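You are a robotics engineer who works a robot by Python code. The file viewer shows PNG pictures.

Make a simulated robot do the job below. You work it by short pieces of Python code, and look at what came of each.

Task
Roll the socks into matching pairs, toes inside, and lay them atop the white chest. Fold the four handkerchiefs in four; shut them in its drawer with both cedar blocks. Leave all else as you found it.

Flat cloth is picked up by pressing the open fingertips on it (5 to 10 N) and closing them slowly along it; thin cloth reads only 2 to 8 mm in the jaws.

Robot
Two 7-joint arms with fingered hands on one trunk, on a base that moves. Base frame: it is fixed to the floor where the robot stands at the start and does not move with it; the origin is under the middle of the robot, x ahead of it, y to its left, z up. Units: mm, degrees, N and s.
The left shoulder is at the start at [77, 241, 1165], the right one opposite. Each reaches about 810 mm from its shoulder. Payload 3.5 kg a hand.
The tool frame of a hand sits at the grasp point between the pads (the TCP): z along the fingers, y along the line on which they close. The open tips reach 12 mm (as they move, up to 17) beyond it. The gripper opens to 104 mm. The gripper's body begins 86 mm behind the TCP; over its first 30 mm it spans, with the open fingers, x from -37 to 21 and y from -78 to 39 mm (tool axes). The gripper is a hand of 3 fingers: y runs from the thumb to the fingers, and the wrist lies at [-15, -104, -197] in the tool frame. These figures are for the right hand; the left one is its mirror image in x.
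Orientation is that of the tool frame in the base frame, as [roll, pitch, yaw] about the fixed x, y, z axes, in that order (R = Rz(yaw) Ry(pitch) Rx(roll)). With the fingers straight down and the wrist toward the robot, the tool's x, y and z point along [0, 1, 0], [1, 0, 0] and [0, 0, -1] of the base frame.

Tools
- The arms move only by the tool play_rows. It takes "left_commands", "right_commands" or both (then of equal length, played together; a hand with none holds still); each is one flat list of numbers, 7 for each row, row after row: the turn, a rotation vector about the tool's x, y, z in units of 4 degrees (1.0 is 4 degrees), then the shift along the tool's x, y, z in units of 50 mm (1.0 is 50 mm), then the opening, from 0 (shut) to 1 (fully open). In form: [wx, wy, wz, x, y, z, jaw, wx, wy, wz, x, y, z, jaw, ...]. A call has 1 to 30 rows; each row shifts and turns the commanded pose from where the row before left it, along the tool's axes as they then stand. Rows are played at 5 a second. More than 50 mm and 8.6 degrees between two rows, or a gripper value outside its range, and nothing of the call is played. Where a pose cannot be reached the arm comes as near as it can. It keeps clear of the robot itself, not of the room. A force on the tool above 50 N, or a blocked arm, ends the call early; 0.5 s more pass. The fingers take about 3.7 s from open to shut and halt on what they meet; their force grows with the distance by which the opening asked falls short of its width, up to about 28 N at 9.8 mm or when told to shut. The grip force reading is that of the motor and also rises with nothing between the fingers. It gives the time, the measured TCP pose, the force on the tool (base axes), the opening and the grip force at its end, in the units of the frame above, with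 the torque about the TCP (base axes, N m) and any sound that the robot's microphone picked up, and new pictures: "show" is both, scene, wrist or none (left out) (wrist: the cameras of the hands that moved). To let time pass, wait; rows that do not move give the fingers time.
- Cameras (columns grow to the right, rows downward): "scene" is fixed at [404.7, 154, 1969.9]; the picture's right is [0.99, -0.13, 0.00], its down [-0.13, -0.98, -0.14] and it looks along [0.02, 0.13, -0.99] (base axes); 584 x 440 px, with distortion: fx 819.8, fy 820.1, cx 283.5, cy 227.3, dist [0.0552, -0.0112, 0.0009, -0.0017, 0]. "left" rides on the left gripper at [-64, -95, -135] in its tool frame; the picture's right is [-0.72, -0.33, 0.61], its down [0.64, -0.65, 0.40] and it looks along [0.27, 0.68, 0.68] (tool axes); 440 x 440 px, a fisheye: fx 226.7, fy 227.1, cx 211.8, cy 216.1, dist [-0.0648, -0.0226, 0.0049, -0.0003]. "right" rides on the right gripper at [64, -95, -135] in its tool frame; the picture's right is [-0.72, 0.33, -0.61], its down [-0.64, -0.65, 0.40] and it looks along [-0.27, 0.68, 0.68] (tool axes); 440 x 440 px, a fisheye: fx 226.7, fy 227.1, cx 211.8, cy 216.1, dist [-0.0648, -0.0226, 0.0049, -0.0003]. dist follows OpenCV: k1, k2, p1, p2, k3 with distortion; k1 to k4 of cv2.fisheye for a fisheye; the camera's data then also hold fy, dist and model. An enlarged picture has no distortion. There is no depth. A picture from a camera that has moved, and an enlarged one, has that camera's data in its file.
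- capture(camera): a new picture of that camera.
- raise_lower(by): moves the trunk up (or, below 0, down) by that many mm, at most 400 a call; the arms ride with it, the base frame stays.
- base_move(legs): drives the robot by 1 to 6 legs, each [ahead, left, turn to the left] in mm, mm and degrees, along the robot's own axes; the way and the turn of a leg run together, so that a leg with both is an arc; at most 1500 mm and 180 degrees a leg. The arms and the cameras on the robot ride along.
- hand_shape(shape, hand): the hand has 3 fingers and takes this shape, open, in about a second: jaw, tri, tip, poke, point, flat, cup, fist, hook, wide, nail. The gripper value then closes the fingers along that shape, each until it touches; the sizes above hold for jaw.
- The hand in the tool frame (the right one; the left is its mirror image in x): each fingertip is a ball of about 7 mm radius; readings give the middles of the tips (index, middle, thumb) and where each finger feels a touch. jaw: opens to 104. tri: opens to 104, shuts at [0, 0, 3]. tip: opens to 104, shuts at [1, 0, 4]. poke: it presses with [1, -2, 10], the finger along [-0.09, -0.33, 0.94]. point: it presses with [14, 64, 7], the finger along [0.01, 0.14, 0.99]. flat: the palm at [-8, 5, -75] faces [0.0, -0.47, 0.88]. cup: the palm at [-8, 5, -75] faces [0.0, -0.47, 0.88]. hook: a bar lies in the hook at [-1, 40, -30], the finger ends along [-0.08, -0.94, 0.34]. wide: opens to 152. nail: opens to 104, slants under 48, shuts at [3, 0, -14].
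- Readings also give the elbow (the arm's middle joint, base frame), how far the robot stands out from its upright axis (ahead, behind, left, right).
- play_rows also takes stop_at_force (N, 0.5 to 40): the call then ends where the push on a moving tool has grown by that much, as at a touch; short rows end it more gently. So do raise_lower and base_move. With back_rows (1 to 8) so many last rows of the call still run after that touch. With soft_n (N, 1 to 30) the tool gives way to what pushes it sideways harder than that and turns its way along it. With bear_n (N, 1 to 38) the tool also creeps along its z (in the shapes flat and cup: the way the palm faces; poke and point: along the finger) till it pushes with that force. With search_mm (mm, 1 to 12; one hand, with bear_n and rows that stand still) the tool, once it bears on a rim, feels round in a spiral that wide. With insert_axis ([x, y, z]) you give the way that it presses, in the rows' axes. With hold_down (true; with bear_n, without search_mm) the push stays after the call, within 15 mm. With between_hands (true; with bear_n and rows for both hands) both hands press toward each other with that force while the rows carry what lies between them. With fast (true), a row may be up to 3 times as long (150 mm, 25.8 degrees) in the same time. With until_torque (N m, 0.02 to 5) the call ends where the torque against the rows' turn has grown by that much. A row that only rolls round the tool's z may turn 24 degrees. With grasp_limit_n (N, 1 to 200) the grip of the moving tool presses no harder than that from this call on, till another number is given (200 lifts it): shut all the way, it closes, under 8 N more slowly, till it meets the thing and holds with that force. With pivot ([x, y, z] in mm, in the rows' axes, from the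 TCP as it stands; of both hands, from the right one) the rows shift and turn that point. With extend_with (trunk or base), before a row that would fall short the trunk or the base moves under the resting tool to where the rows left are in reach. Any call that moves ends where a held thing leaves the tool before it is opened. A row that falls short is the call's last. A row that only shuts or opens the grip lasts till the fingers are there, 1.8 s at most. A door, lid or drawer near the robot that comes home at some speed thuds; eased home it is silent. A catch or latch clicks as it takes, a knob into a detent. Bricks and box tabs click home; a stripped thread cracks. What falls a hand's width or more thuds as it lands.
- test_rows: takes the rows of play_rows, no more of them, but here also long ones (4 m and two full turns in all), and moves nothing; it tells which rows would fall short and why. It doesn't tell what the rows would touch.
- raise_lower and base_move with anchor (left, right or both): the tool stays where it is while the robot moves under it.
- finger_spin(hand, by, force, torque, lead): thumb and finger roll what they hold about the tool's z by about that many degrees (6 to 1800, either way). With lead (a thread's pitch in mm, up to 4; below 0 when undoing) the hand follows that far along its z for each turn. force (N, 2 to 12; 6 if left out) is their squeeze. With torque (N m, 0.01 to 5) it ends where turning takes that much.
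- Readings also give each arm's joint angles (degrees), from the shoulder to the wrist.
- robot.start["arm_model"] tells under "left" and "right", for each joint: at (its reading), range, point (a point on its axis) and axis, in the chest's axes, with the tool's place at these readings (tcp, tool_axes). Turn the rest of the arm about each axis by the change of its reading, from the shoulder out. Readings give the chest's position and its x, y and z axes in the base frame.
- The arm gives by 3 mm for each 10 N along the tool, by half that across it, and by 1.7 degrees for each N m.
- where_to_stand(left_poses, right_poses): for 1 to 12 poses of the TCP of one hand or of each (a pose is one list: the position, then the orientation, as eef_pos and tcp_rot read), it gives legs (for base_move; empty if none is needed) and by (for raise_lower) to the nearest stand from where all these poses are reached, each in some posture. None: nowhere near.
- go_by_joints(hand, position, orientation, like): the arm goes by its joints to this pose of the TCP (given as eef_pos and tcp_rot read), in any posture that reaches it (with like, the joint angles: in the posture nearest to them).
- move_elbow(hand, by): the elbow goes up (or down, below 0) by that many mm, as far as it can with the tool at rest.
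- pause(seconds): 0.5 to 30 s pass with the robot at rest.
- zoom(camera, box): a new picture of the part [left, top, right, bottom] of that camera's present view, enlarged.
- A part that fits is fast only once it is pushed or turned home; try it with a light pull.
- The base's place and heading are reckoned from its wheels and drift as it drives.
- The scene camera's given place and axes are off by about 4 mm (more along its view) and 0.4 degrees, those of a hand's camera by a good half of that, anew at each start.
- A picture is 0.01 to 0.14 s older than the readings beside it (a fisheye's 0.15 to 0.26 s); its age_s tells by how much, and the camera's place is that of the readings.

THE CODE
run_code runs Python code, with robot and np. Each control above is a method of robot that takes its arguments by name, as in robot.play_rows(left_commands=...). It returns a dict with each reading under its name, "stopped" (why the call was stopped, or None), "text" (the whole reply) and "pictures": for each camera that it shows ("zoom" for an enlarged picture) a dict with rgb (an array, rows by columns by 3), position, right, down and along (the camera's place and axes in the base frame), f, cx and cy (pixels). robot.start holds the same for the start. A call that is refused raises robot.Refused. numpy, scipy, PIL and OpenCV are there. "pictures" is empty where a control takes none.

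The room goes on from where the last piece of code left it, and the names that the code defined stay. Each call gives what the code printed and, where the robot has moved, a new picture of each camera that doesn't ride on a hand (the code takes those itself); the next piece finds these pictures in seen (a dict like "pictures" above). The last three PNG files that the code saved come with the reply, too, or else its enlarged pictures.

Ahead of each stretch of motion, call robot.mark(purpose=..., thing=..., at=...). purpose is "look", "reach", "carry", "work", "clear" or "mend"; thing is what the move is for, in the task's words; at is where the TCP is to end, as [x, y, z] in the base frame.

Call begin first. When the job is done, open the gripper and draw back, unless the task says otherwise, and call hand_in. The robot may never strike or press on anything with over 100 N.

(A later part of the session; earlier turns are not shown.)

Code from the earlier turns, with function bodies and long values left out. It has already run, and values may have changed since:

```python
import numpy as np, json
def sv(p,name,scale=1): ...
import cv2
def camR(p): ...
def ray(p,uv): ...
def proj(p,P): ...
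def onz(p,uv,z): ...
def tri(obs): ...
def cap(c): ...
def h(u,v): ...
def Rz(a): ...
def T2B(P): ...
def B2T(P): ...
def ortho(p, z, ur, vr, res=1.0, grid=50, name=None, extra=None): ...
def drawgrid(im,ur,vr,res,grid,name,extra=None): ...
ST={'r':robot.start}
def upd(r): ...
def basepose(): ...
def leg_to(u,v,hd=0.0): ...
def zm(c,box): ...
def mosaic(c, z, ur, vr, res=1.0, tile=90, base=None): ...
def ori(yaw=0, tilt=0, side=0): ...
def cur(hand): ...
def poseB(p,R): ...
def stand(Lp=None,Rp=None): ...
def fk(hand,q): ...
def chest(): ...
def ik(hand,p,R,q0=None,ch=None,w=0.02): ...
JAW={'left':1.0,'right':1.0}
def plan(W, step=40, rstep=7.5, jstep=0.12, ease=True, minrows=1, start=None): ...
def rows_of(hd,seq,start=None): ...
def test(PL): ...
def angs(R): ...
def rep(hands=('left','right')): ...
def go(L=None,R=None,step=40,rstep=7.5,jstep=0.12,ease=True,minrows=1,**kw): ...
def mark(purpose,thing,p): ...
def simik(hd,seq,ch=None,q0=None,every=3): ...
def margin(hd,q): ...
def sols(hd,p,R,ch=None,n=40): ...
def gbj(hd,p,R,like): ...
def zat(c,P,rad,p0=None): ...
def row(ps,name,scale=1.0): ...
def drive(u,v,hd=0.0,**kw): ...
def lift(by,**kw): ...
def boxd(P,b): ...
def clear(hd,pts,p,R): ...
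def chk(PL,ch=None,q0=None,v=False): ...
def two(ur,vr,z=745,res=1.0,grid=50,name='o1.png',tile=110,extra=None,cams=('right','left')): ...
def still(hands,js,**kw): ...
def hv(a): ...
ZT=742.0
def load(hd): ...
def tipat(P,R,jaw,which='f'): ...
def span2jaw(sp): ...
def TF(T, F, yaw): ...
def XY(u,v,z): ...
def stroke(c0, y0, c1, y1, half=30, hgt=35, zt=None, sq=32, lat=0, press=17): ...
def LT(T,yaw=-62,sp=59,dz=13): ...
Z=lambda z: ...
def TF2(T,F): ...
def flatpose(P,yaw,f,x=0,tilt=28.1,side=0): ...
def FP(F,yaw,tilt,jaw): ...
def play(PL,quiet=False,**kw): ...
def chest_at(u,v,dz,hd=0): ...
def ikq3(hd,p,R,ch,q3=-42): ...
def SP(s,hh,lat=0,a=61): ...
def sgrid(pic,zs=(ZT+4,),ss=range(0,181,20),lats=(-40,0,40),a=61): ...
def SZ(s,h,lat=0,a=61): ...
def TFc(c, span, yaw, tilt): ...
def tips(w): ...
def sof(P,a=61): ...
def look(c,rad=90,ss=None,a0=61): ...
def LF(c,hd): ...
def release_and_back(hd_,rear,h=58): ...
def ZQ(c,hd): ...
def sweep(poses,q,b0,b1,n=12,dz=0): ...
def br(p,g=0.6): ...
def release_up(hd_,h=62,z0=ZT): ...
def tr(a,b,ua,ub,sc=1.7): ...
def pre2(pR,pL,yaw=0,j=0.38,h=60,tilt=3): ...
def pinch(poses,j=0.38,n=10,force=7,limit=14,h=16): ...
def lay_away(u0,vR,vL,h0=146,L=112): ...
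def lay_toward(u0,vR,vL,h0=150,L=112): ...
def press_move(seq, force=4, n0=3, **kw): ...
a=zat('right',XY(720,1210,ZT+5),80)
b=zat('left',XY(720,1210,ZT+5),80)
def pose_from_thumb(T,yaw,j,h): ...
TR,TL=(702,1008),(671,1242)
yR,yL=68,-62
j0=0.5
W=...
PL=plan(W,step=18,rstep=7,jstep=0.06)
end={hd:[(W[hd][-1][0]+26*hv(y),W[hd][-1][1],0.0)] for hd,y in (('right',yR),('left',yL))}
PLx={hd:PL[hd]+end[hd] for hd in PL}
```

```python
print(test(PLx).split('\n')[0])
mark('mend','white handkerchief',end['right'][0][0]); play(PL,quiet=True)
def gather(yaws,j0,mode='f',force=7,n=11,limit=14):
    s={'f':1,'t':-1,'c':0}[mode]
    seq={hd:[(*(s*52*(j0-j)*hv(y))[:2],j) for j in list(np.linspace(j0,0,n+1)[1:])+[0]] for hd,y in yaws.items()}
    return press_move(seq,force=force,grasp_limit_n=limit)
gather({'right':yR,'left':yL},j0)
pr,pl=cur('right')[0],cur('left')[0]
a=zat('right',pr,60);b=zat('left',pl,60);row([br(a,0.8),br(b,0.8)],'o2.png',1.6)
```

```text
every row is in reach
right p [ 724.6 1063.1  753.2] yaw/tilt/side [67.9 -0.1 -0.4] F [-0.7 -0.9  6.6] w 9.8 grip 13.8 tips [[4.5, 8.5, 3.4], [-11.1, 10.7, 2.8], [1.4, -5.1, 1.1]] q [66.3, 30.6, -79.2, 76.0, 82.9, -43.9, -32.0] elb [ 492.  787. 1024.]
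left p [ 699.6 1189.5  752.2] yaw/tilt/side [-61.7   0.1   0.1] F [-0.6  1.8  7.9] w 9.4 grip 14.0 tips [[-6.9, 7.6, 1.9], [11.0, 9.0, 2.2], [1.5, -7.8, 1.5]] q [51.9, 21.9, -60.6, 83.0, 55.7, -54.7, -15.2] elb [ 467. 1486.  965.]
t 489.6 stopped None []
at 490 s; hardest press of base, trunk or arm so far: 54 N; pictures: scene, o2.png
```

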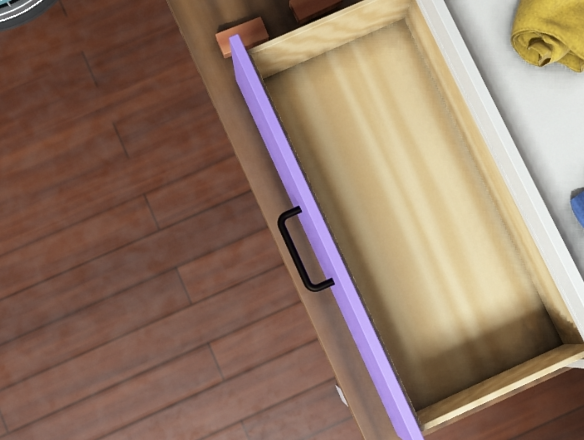

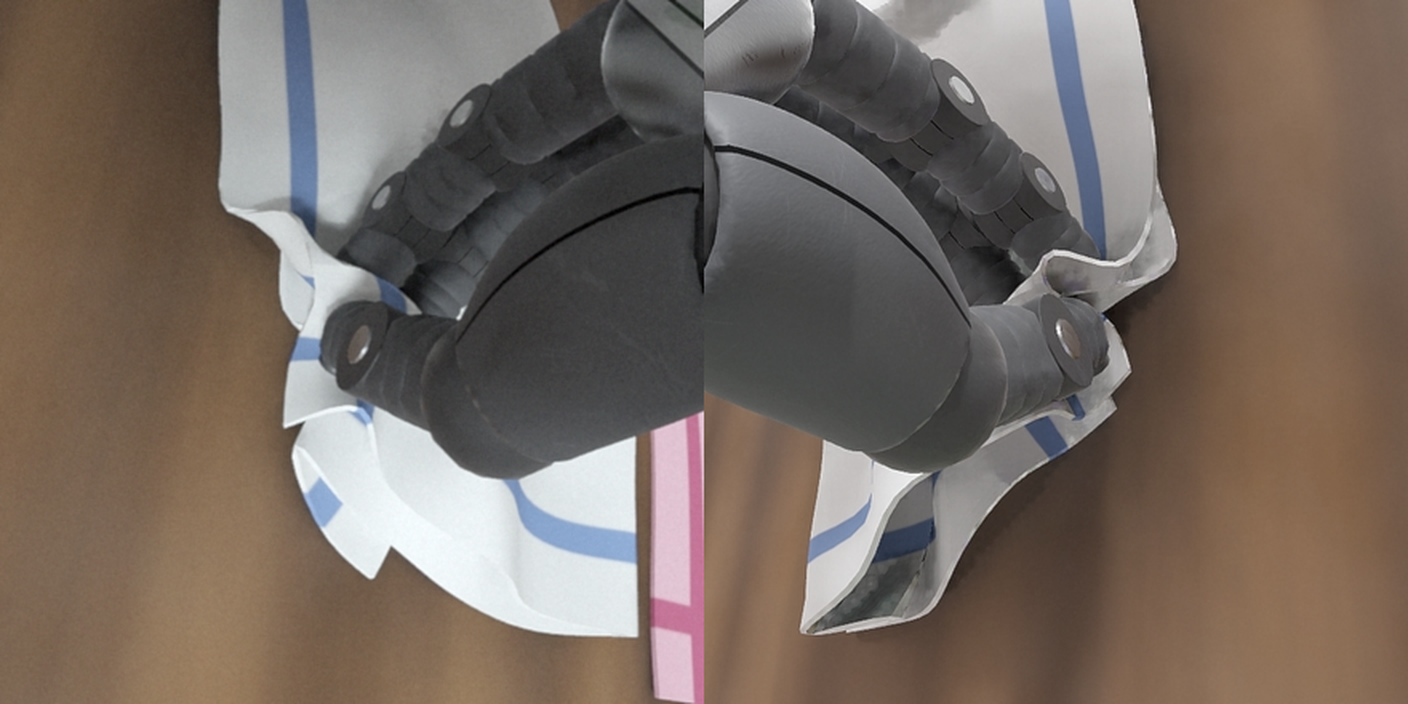

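```python
mark('mend','white handkerchief',XY(715,1063,ZT+160))
W={'right':[(XY(724,1063,ZT+40),ori(68,0),0),(XY(718,1063,ZT+160),ori(62,0),0)],'left':[(XY(700,1189,ZT+40),ori(-62,0),0),(XY(712,1190,ZT+160),ori(-60,0),0)]}
PL=plan(W,step=16); chk(PL); play(PL)
c=XY(715,1127,ZT+90)
a=zat('right',c,130);b=zat('left',c,130);row([br(a,0.8),br(b,0.8)],'o2.png',1.8)
```

```text
right rows 11 ikerr 0.0 jmargin 48 clear ('hand-table', 72, 0) q [ 80.  38. -76.  96.  80. -57.  -8.] elb [ 500.  751. 1090.]
left rows 11 ikerr 0.0 jmargin 42 clear ('hand-table', 72, 0) q [ 65.  24. -55.  95.  61. -73.  -4.] elb [ 504. 1497. 1020.]
right p [ 718.4 1063.4  898.4] yaw/tilt/side [62.3 -0.   0. ] F [0.5 0.7 0.4] w 6.3 grip 13.7 tips [[7.5, 8.8, 2.5], [-11.0, 7.6, 3.5], [1.4, -5.1, 1.1]] q [79.1, 38.1, -75.6, 95.5, 79.9, -56.5, -8.8] elb [ 501.  752. 1088.]
left p [ 712.3 1189.9  898.5] yaw/tilt/side [-60.4  -0.3   0. ] F [-0.1  0.3 -0.2] w 7.0 grip 14.2 tips [[-5.2, 7.3, 3.5], [10.8, 7.6, 3.1], [-0.4, -6.9, 0.9]] q [64.3, 23.3, -54.8, 94.7, 61.0, -72.8, -4.4] elb [ 504. 1495. 1018.]
t 492.5 stopped None []
at 493 s; hardest press of base, trunk or arm so far: 54 N; pictures: scene, o2.png
```

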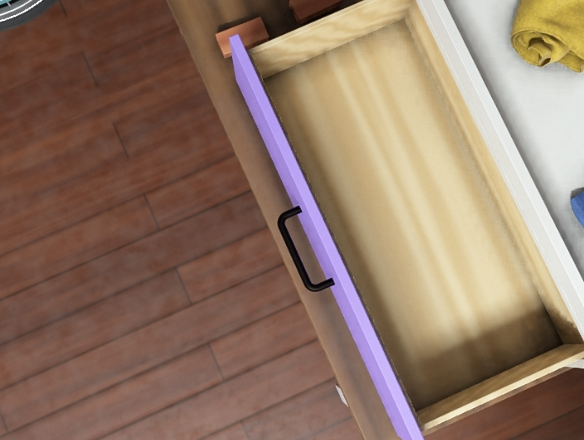

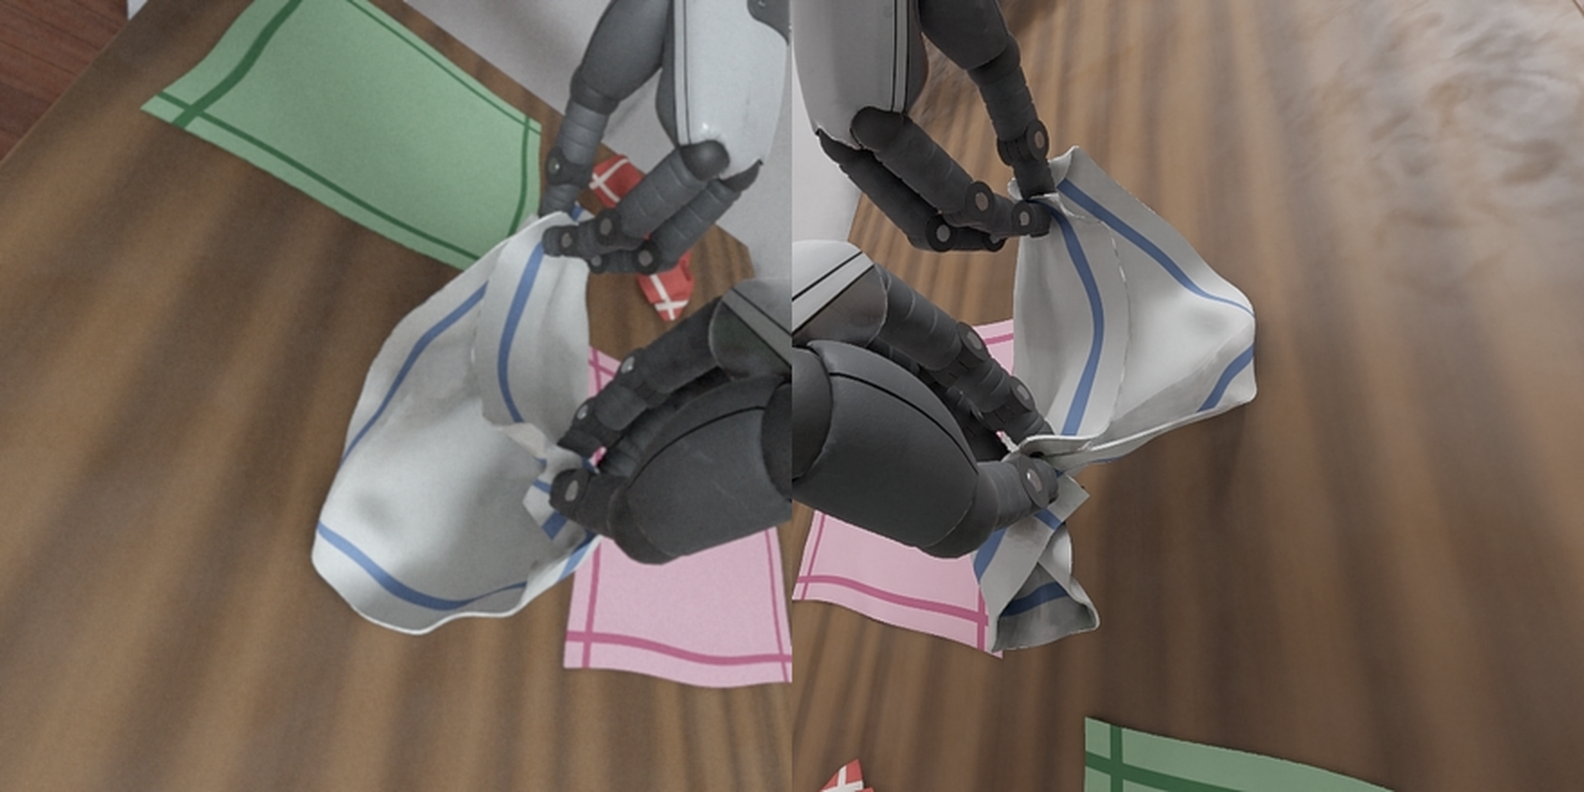

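```python
mark('mend','white handkerchief',XY(700,1080,ZT+330))
W={'right':[(XY(716,1066,ZT+185),ori(58,3),0),(XY(712,1068,ZT+235),ori(54,8),0),(XY(700,1080,ZT+335),ori(48,18),0)],
   'left':[(XY(712,1192,ZT+180),ori(-60,0),0.0),(XY(708,1205,ZT+205),ori(-60,3),0.3),(XY(680,1255,ZT+150),ori(-55,20),0.6)]}
PL=plan(W,step=18,jstep=0.06); chk(PL); print(test(PL).split('\n')[0]); play(PL)
a=cap('right');b=cap('left');row([br(a,0.8),br(b,0.8)],'o2.png',1.8)
```

```text
right rows 15 ikerr 0.0 jmargin 27 clear ('hand-table', 219, 0) q [ 89.  46. -64. 117.  71. -58.  24.] elb [ 484.  716. 1138.]
left rows 15 ikerr 0.0 jmargin 29 clear ('hand-table', 187, 14) q [ 42.  44. -43. 115.  62. -48.  -7.] elb [ 402. 1592.  984.]
every row is in reach
right p [ 700.6 1079.9 1077.3] yaw/tilt/side [47.7 17.9  0. ] F [ 0.7 -0.4  0.2] w 6.3 grip 14.1 tips [[7.5, 8.8, 2.5], [-11.0, 7.6, 3.5], [1.4, -5.1, 1.1]] q [88.2, 46.0, -63.7, 116.9, 70.9, -58.7, 24.0] elb [ 485.  717. 1138.]
left p [ 679.7 1254.7  891.6] yaw/tilt/side [-54.6  20.   -0.3] F [-0.8  0.6  0.4] w 60.2 grip 0.1 tips [[-5.9, 37.7, 4.7], [11.4, 38.6, 3.2], [1.2, -37.8, 2.8]] q [41.4, 43.5, -42.2, 115.0, 61.0, -48.6, -6.6] elb [ 401. 1591.  984.]
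t 496.8 stopped None []
at 497 s; hardest press of base, trunk or arm so far: 54 N; pictures: scene, o2.png
```

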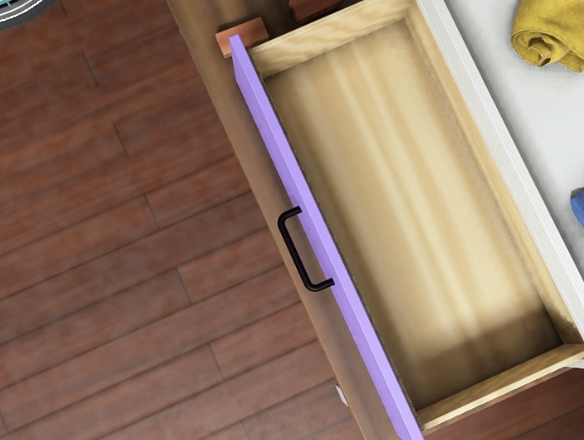

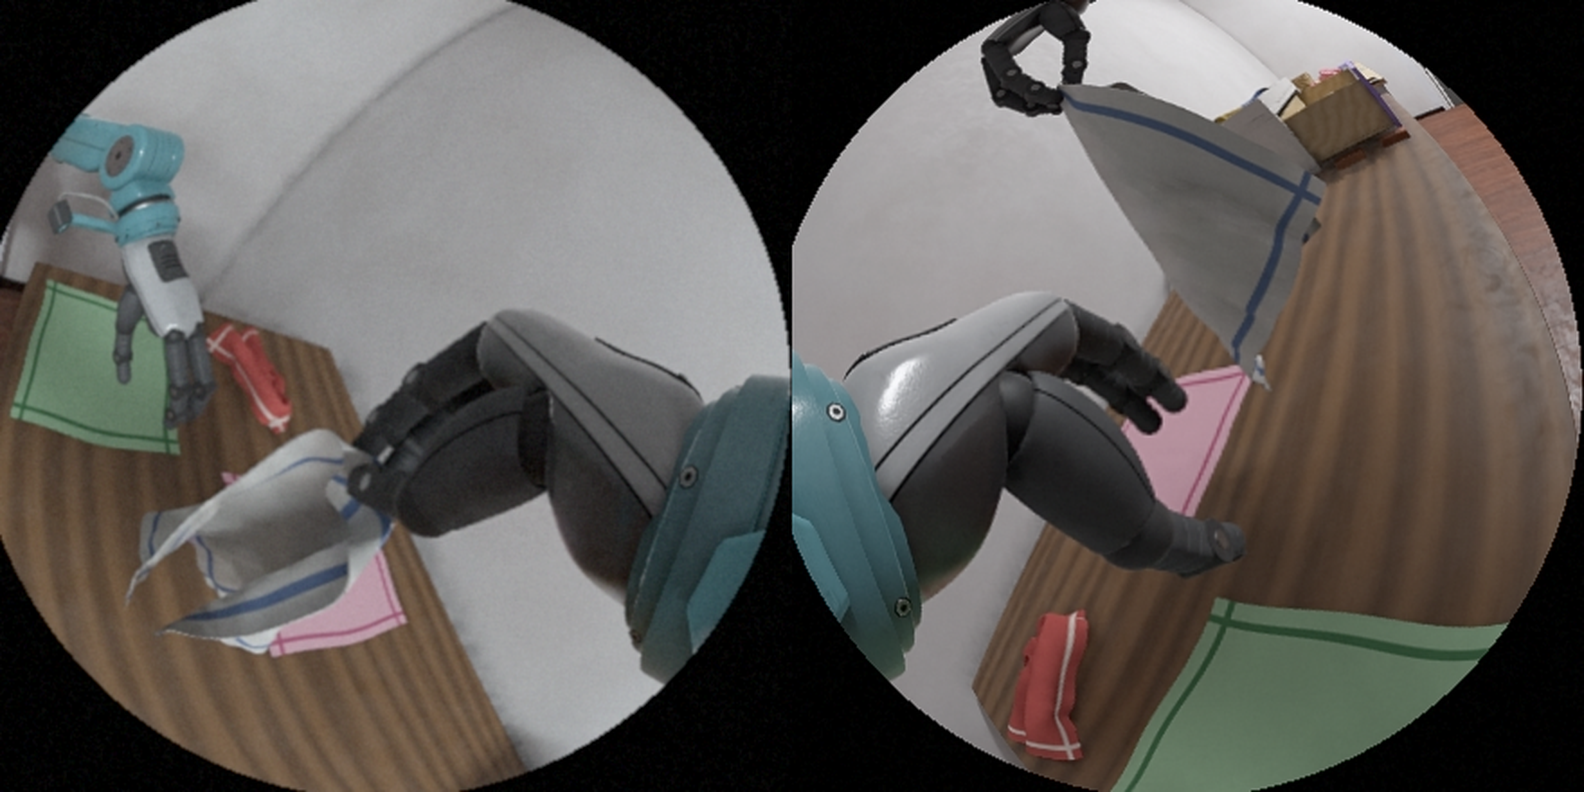

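```python
a=zm('right',[40,210,240,410]);b=zm('left',[140,30,360,250]);row([br(a,0.7),br(b,0.6)],'o2.png',1.8); print(a['rgb'].shape,b['rgb'].shape,ST['r']['clock'])
```

```text
(440, 440, 3) (440, 440, 3) 496.8
at 499 s; hardest press of base, trunk or arm so far: 54 N; pictures: o2.png
```

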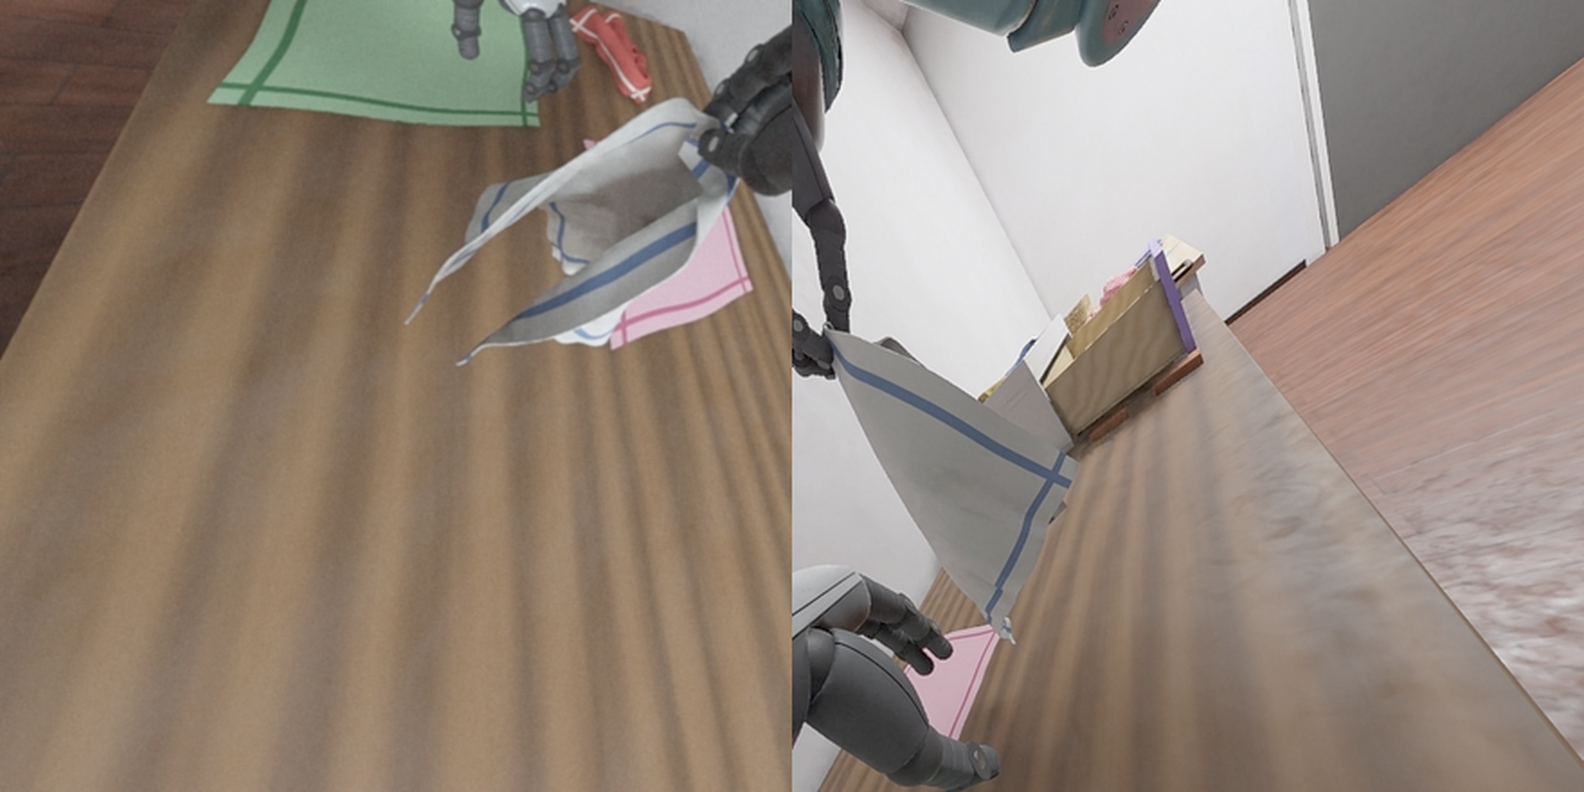

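```python
print(tr(a,b,(405,323),(1078,462),1.8), tr(a,b,(458,365),(1078,462),1.8), tr(a,b,(572,272),(1013,642),1.8))
C=tr(a,b,(405,323),(1078,462),1.8)[0]
a=zat('right',C,70);b=zat('left',C,70);row([br(a,0.7),br(b,0.6)],'o2.png',1.7)
```

```text
(array([ 614., 1065.,  908.]), array([2.2, 2.2])) (array([ 629., 1036.,  901.]), array([10.4, 10.4])) (array([ 775., 1079.,  766.]), array([4.1, 4.1]))
at 502 s; hardest press of base, trunk or arm so far: 54 N; pictures: o2.png
```

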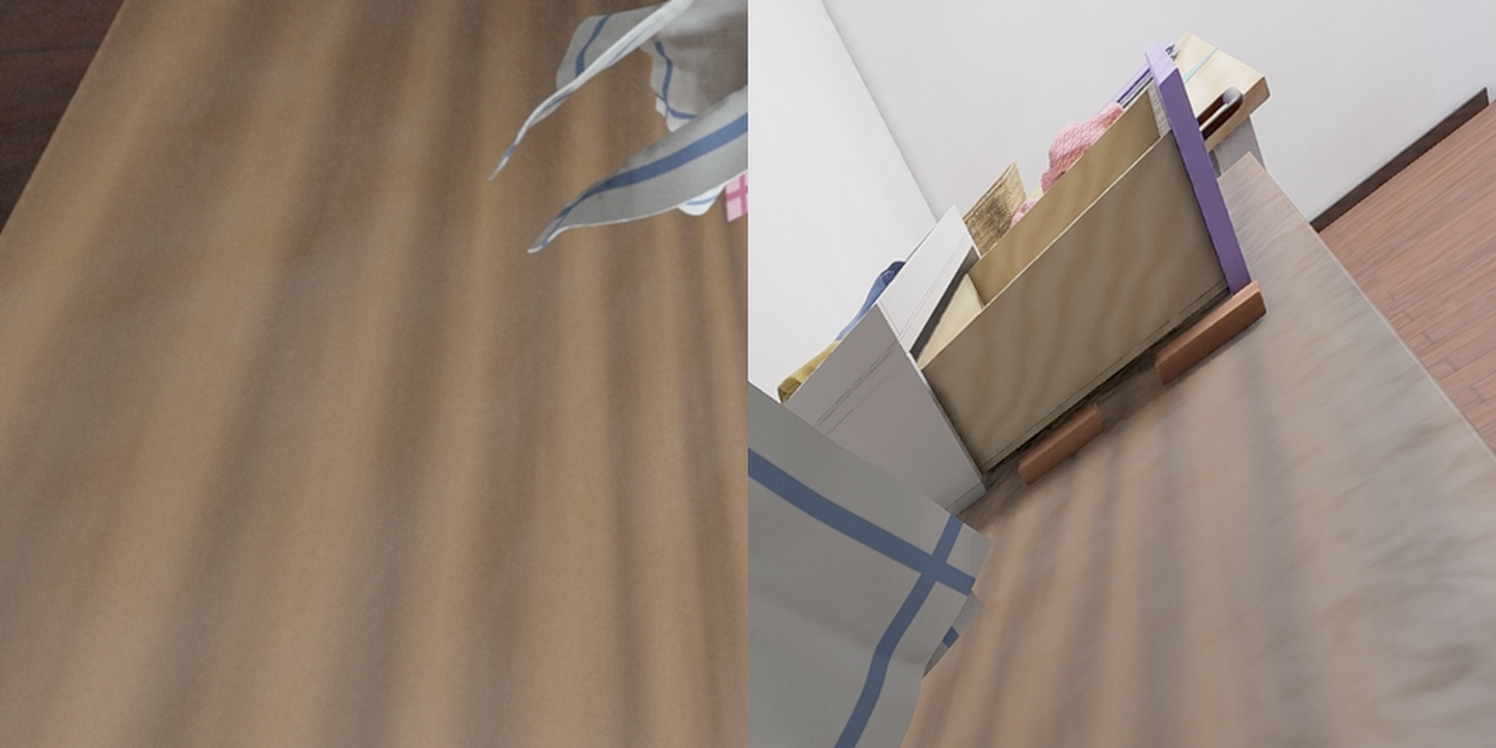

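```python
print(tr(a,b,(490,180),(992,540)), tr(a,b,(528,252),(985,603)))
for yw in (20,35,50):
    Rl=ori(yw,0,-45); C=XY(628,1095,912)
    W={'right':[(XY(695,1060,1077),ori(20,18),0),(XY(690,1045,1077),ori(0,18),0),(None,None,0)],'left':[(XY(620,1210,930),ori(-10,10,-20),0.4),(C-Rl[:,2]*70,Rl,0.35),(C,Rl,0.35)]}
    PL=plan(W,step=25,jstep=0.06); chk(PL); print(test(PL).split('\n')[0])
```

```text
(array([ 617., 1068.,  906.]), array([2.7, 2.7])) (array([ 638., 1036.,  875.]), array([2.3, 2.3]))
right rows 17 ikerr 0.0 jmargin 12 clear ('fore-front', 310, 0) q [  93.   35.  -69.  129.   40. -103.   78.] elb [ 520.  763. 1149.]
left rows 17 ikerr 0.0 jmargin 5 clear ('fore-table', 120, 10) q [ 22.   2. -47. 125. -13. -81.  83.] elb [ 346. 1385.  878.]
every row is in reach
right rows 18 ikerr 0.0 jmargin 12 clear ('fore-front', 310, 0) q [  93.   35.  -69.  129.   40. -103.   78.] elb [ 520.  763. 1149.]
left rows 18 ikerr 0.0 jmargin 3 clear ('fore-table', 120, 10) q [ 22.  -3. -54. 121. -30. -90.  96.] elb [ 342. 1356.  880.]
every row is in reach
right rows 20 ikerr 0.0 jmargin 12 clear ('fore-front', 310, 0) q [  93.   35.  -69.  129.   40. -103.   78.] elb [ 520.  763. 1149.]
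left rows 20 ikerr 0.0 jmargin 3 clear ('fore-table', 120, 10) q [ 23. -10. -59. 114. -44. -99. 107.] elb [ 342. 1321.  887.]
left hand would fall short: row 14, 15, 16 (row 14: the arm would meet the robot's body; short by 8.0 mm and 5.0 degrees; another posture of the arm reaches the last pose; with extend_with the robot looks for a place from which the rows are in reach)
at 505 s; hardest press of base, trunk or arm so far: 54 N; pictures: scene
```

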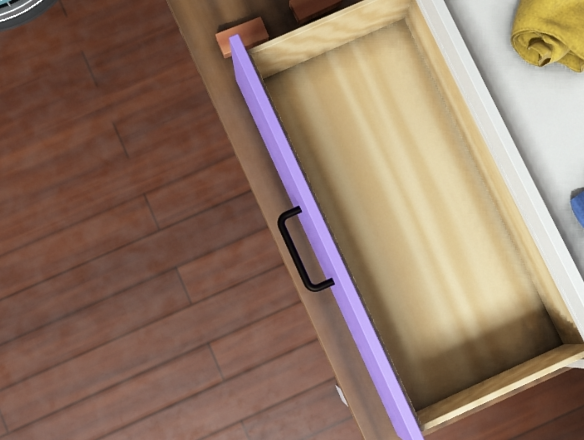

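```python
Rl=ori(25,0,-45); C=XY(645,1102,908)
W={'right':[(XY(703,1060,1077),ori(20,19),0),(XY(705,1045,1077),ori(-5,20),0)],'left':[(XY(640,1230,930),ori(-15,10,-20),0.45),(C-Rl[:,2]*95,Rl,0.35)]}
PL=plan(W,step=25,rstep=6.5,jstep=0.06); chk(PL); print(test(PL).split('\n')[0])
mark('mend','white handkerchief',C); play(PL); upd(robot.pause(seconds=1.0))
a=cap('right');b=cap('left');row([br(a,0.8),br(b,0.7)],'o2.png',1.8)
```

```text
right rows 16 ikerr 0.0 jmargin 9 clear ('fore-front', 310, 0) q [  92.   32.  -70.  126.   35. -106.   81.] elb [ 527.  777. 1145.]
left rows 16 ikerr 0.0 jmargin 4 clear ('fore-table', 118, 14) q [ 27.   6. -42. 140.  -8. -99.  84.] elb [ 372. 1409.  887.]
every row is in reach
right p [ 704.3 1045.  1077.1] yaw/tilt/side [-4.9 19.8 -0. ] F [0.3 0.3 1. ] w 6.3 grip 13.9 tips [[6.6, 7.8, 3.0], [-11.0, 7.6, 3.5], [1.4, -5.1, 1.1]] q [92.8, 32.7, -70.5, 126.5, 36.1, -105.6, 80.9] elb [ 527.  776. 1148.]
left p [ 616.  1163.   975.5] yaw/tilt/side [ 24.7   0.3 -45. ] F [-0.6  0.6 -0.5] w 36.4 grip 0.1 tips [[-5.8, 24.8, 4.4], [11.0, 26.1, 3.3], [0.2, -26.0, 2.6]] q [32.1, 11.2, -46.4, 140.2, -4.6, -99.8, 91.1] elb [ 395. 1435.  899.]
t 509.1 stopped None []
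at 510 s; hardest press of base, trunk or arm so far: 54 N; pictures: scene, o2.png
```

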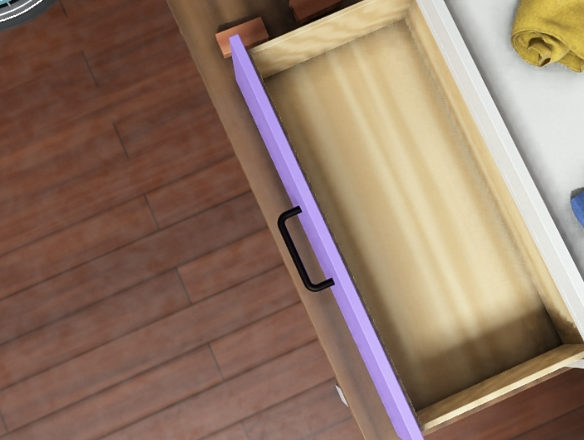

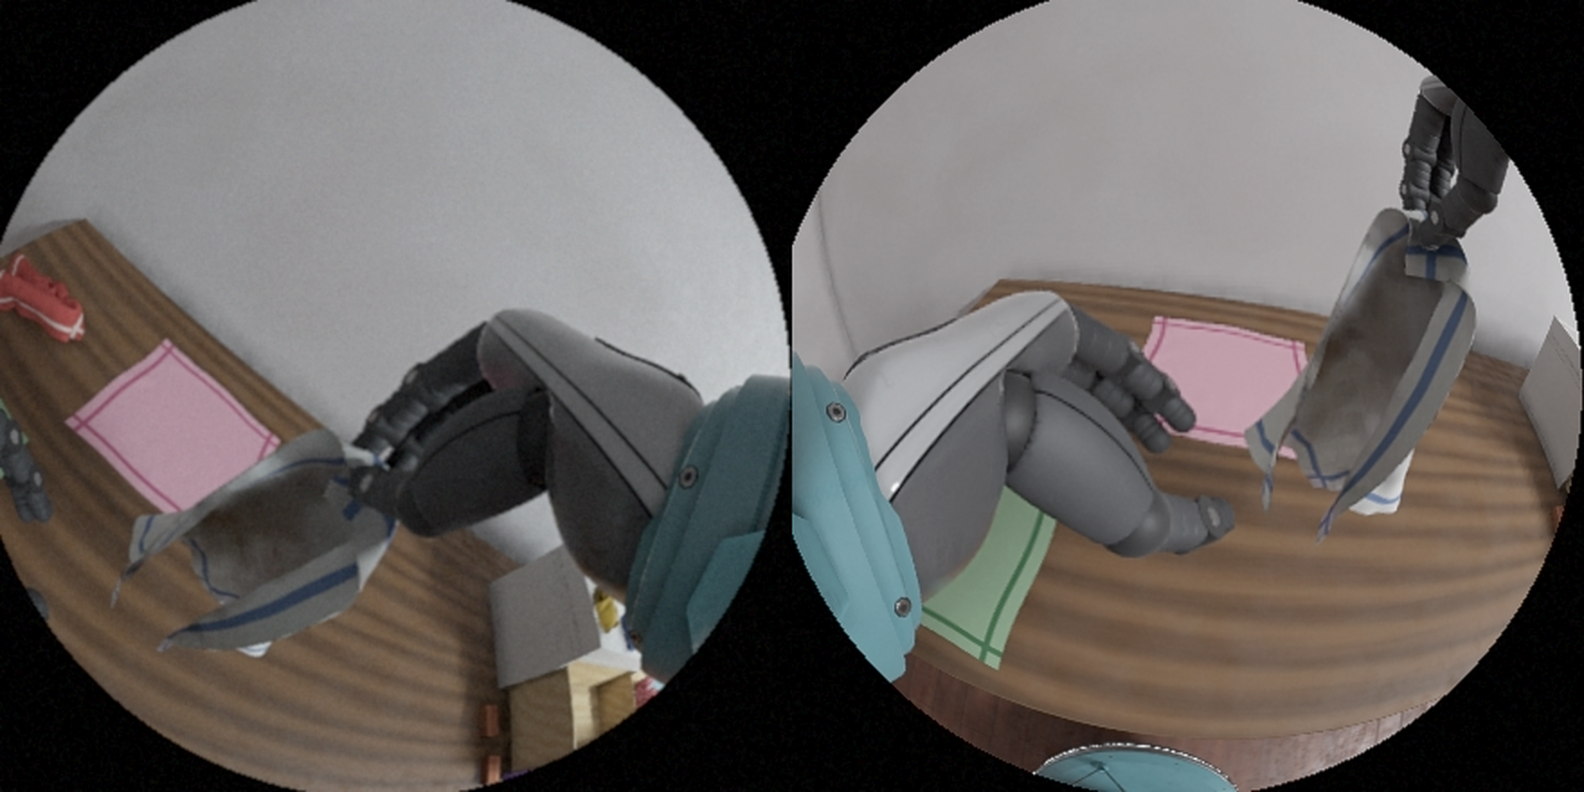

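```python
tip=tr(a,b,(112,607),(1266,508),1.8); print(tip, tr(a,b,(160,651),(1320,541),1.8), tr(a,b,(136,517),(1247,430),1.8))
def zpx(c,uv,r): return zm(c,[uv[0]-r,uv[1]-r,uv[0]+r,uv[1]+r])
a=zpx('right',(85,310),45); b=zpx('left',(272,255),45); row([br(a,0.6),br(b,0.6)],'o2.png',1.7)
```

```text
(array([ 640., 1107.,  909.]), array([2.8, 2.8])) (array([ 635., 1060.,  879.]), array([1.4, 1.4])) (array([ 725., 1115.,  889.]), array([1., 1.]))
at 510 s; hardest press of base, trunk or arm so far: 54 N; pictures: o2.png
```

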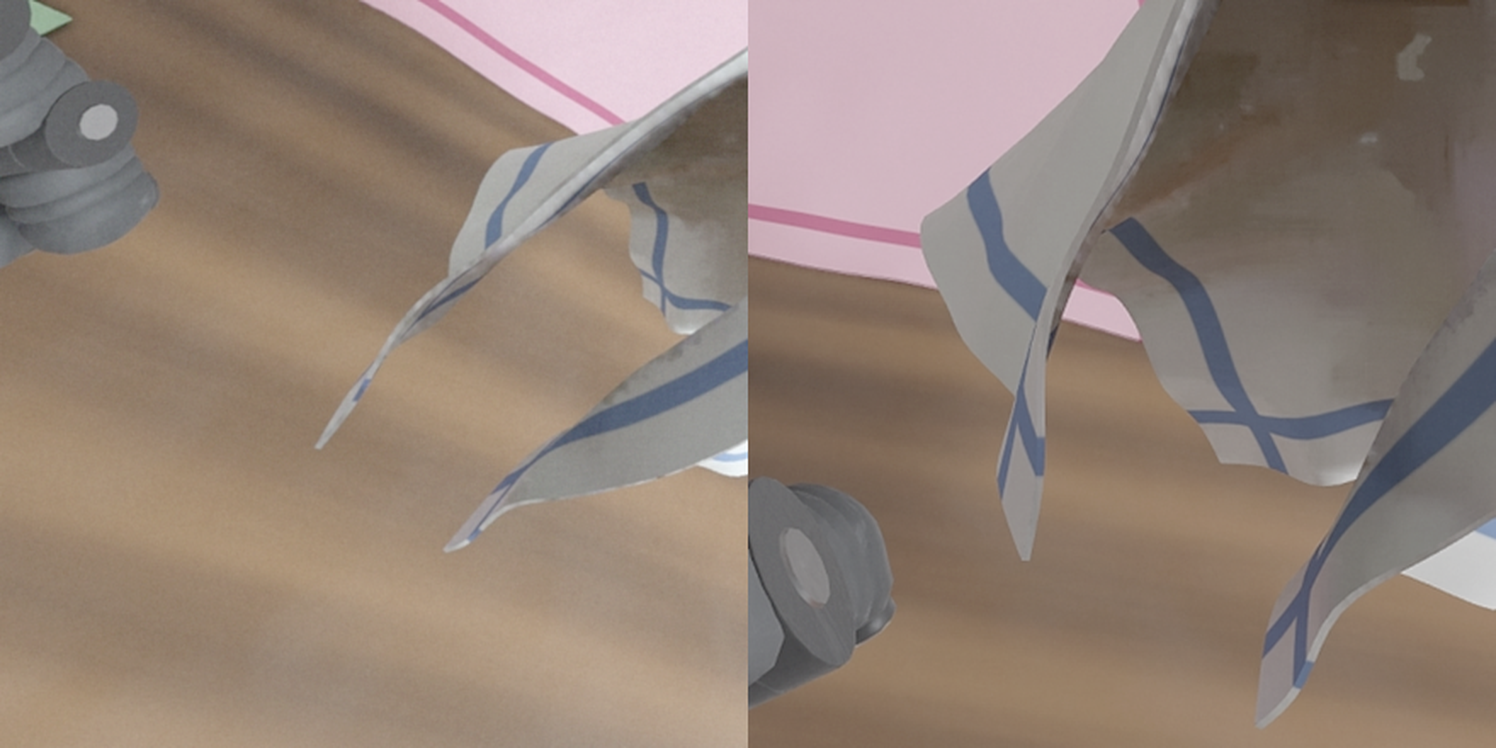

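```python
pr,Rr=cur('right'); P0=XY(665,1105,922); dy=-22
prn=XY(735,1052,1077); Rrn=Rz(np.radians(dy))@Rr; P1=prn+Rz(np.radians(dy))@(P0-pr); print(P1)
for yw in (38,48):
    Rl=ori(yw,0,-48)
    W={'right':[(prn,Rrn,0),(None,None,0)],'left':[(P1-Rl[:,2]*72,Rl,0.42),(P1-Rl[:,2]*3,Rl,0.42)]}
    PL=plan(W,step=25,jstep=0.06); chk(PL); print(test(PL).split('\n')[0])
```

```text
[ 720.99 1122.33  922.1 ]
right rows 7 ikerr 0.0 jmargin 2 clear ('fore-table', 349, 0) q [ 107.   21.  -88.  110.   44. -113.  103.] elb [ 548.  836. 1210.]
left rows 7 ikerr 0.0 jmargin 7 clear ('fore-table', 116, 0) q [ 36.   2. -48. 111. -17. -84. 103.] elb [ 411. 1388.  905.]
every row is in reach
right rows 7 ikerr 0.0 jmargin 2 clear ('fore-table', 349, 0) q [ 107.   21.  -88.  110.   44. -113.  103.] elb [ 548.  836. 1210.]
left rows 7 ikerr 0.0 jmargin 7 clear ('fore-table', 115, 1) q [ 36.  -2. -52. 108. -27. -92. 111.] elb [ 413. 1364.  908.]
every row is in reach
at 510 s; hardest press of base, trunk or arm so far: 54 N; pictures: scene
```

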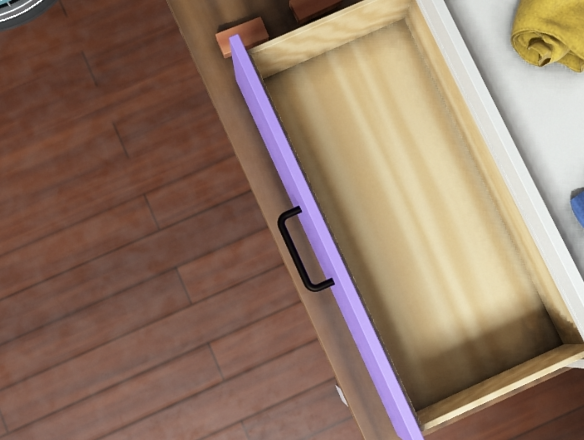

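```python
Rl=ori(48,0,-48)
W={'right':[(prn,Rrn,0),(None,None,0)],'left':[(P1-Rl[:,2]*85,ori(42,0,-47),0.42),(P1-Rl[:,2]*55,Rl,0.42)]}
PL=plan(W,step=18,rstep=5,jstep=0.06); mark('mend','white handkerchief',P1); play(PL)
def mk(p,pts,col=(255,0,0)):
    im=np.ascontiguousarray(p['rgb'].copy())
    for P in pts:
        uv=proj(p,T2B(P))[0]; cv2.drawMarker(im,(int(round(uv[0])),int(round(uv[1]))),col,cv2.MARKER_CROSS,9,1)
    d=dict(p); d['rgb']=im; return d
a=zat('right',P1,60); b=zat('left',P1,60); row([mk(br(a,0.6),[P1]),mk(br(b,0.6),[P1])],'o2.png',1.7)
```

```text
right p [ 735.2 1052.  1076.8] yaw/tilt/side [-26.9  20.   -0.1] F [0.7 0.2 0.6] w 6.3 grip 13.9 tips [[6.6, 7.8, 3.0], [-11.0, 7.6, 3.5], [0.8, -5.4, 1.2]] q [104.8, 20.6, -85.0, 109.5, 41.7, -114.6, 100.7] elb [ 550.  837. 1199.]
left p [ 690.9 1150.   958.3] yaw/tilt/side [ 48.1   0.  -47.9] F [-1.   1.3 -0.8] w 42.7 grip 0.1 tips [[-5.7, 29.6, 3.5], [11.4, 28.6, 3.8], [-0.1, -29.7, 2.5]] q [35.3, -0.2, -50.5, 119.7, -26.2, -99.9, 105.4] elb [ 408. 1374.  905.]
t 512.0 stopped None []
at 512 s; hardest press of base, trunk or arm so far: 54 N; pictures: scene, o2.png
```

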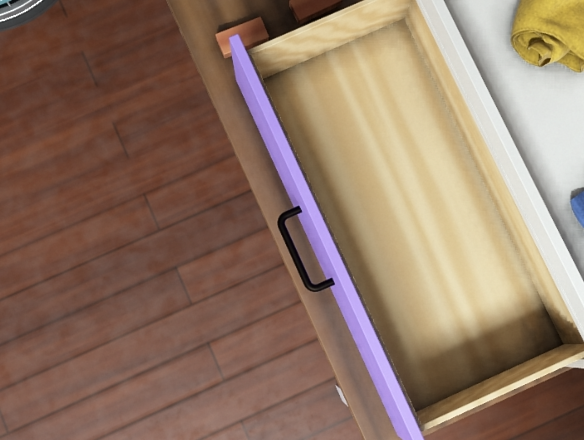

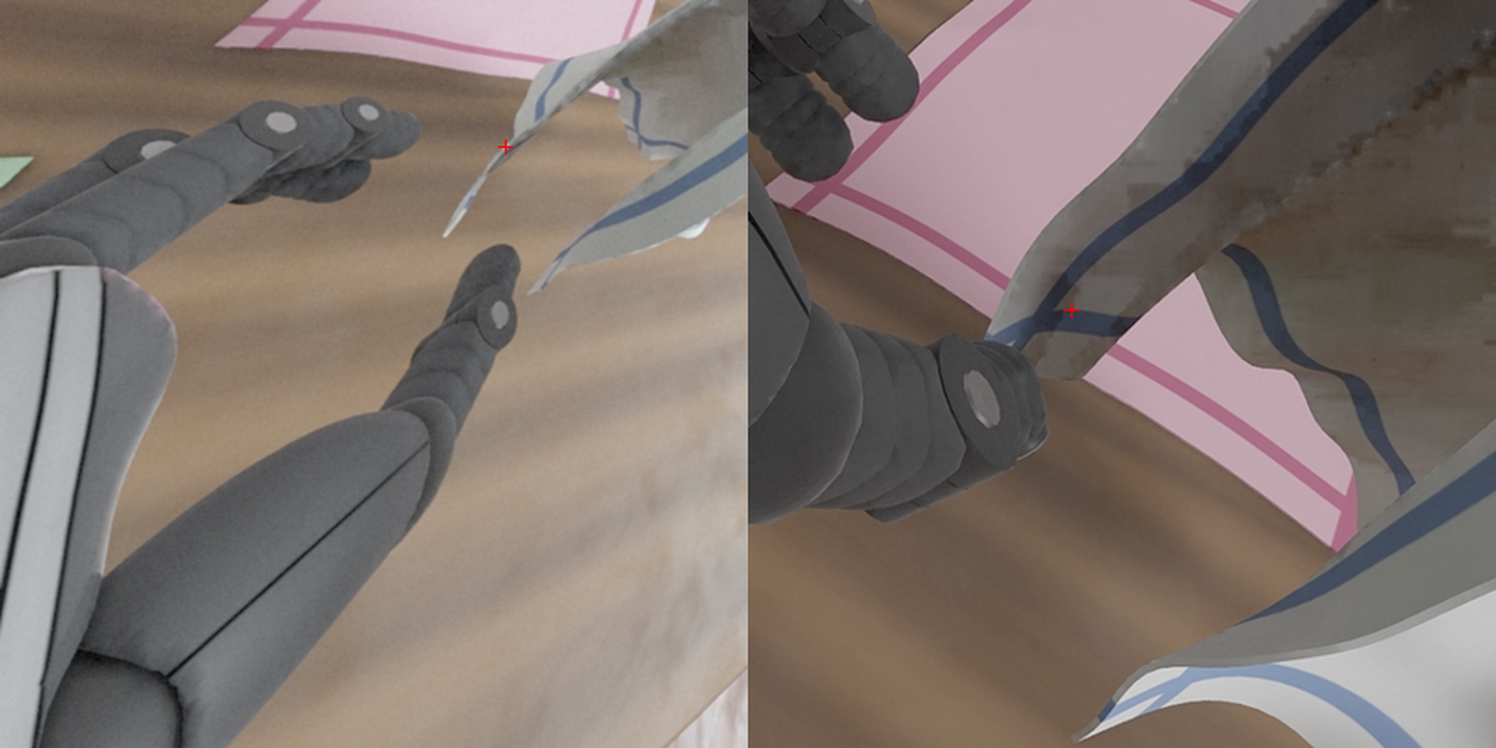

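```python
mark('mend','white handkerchief',P1)
W={'left':[(P1-Rl[:,2]*14,Rl,0.40),(P1-Rl[:,2]*1,Rl,0.28),(None,None,0.0)]}
PL=plan(W,step=14,jstep=0.05); PL['left']+=[PL['left'][-1]]*2; play(PL,grasp_limit_n=14)
a=zat('right',P1,60); b=zat('left',P1,60); row([br(a,0.6),br(b,0.6)],'o2.png',1.7)
```

```text
left p [ 720.6 1122.6  923.6] yaw/tilt/side [ 48.   -0.  -47.9] F [-1.   1.5 -0.3] w 4.2 grip 14.2 tips [[-6.3, 8.1, 3.1], [11.0, 7.1, 2.9], [-0.3, -5.1, 1.0]] q [37.7, -1.4, -52.9, 107.3, -25.4, -92.1, 112.2] elb [ 418. 1367.  912.]
t 517.2 stopped None []
at 517 s; hardest press of base, trunk or arm so far: 54 N; pictures: scene, o2.png
```

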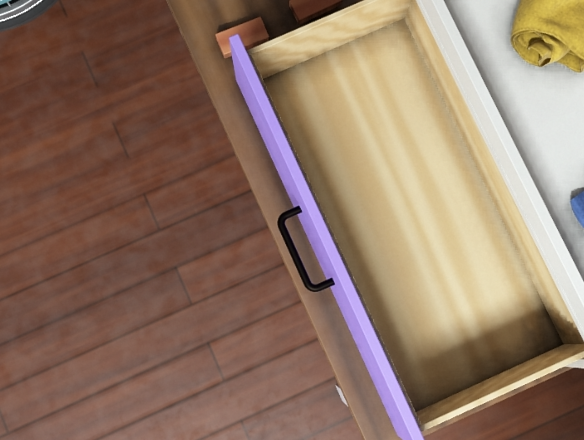

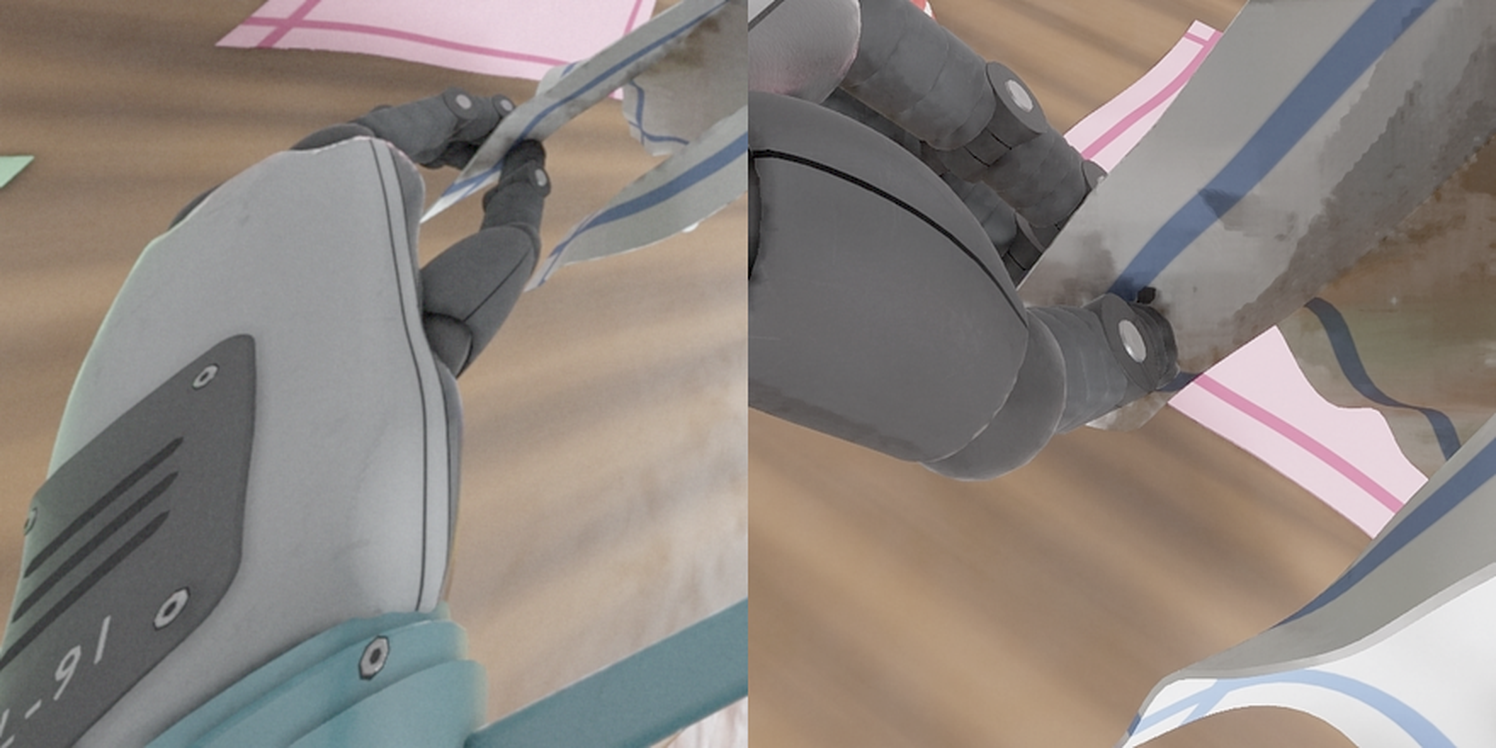

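```python
W={'left':[(XY(722,1185,965),ori(30,6,-36),0),(XY(722,1215,1020),ori(15,14,-22),0),(XY(725,1222,1077),ori(5,20,-12),0),(None,None,0),(None,None,0)],
   'right':[(XY(730,1058,1060),ori(-15,18,8),0),(XY(720,1060,1015),ori(-8,12,20),0),(XY(700,1130,950),ori(-20,4,38),0),(XY(696,1128,946),ori(-22,3,40),0.3),(XY(660,1085,940),ori(-30,0,46),0.42)]}
PL=plan(W,step=20,rstep=6,jstep=0.06); chk(PL); print(test(PL).split('\n')[0])
print([round(np.linalg.norm(a_[0]-b_[0])) for a_,b_ in zip(PL['left'],PL['right'])])
```

```text
left rows 23 ikerr 0.0 jmargin 5 clear ('fore-table', 120, 0) q [  67.   14.  -44.  121.   13. -109.   62.] elb [ 521. 1453. 1027.]
right rows 23 ikerr 0.0 jmargin 2 clear ('hand-table', 219, 22) q [ 68.  44. -82. 136.  10. -82. 137.] elb [ 464.  728. 1048.]
every row is in reach
[169, 168, 166, 163, 160, 156, 153, 153, 155, 152, 150, 153, 158, 160, 160, 161, 162, 163, 164, 171, 181, 193, 204]
at 518 s; hardest press of base, trunk or arm so far: 54 N; pictures: scene
```

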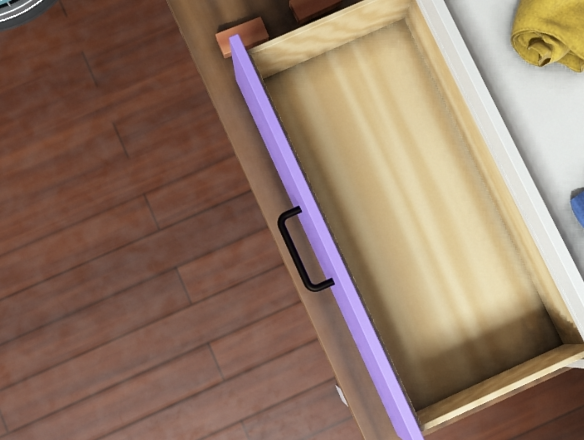

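```python
mark('mend','white handkerchief',W['right'][-1][0]); play(PL); upd(robot.pause(seconds=1.0))
a=cap('right');b=cap('left');row([br(a,0.7),br(b,0.7)],'o2.png',1.8)
```

```text
left p [ 724.6 1222.5 1076.2] yaw/tilt/side [  5.1  20.  -12.2] F [-0.6  1.6  0.2] w 4.9 grip 13.8 tips [[-6.3, 8.1, 3.1], [9.5, 7.4, 3.0], [-0.4, -5.6, 1.5]] q [68.2, 16.0, -45.6, 121.7, 14.5, -108.8, 64.6] elb [ 523. 1460. 1033.]
right p [ 660.1 1085.3  940.7] yaw/tilt/side [-30.5  -0.1  46. ] F [ 0.2 -2.1  0.1] w 42.7 grip 0.1 tips [[6.3, 29.3, 4.2], [-10.9, 28.8, 3.9], [-0.2, -30.2, 2.4]] q [69.6, 43.8, -83.5, 136.2, 10.3, -82.0, 138.1] elb [ 468.  728. 1054.]
t 522.6 stopped None []
at 524 s; hardest press of base, trunk or arm so far: 54 N; pictures: scene, o2.png
```

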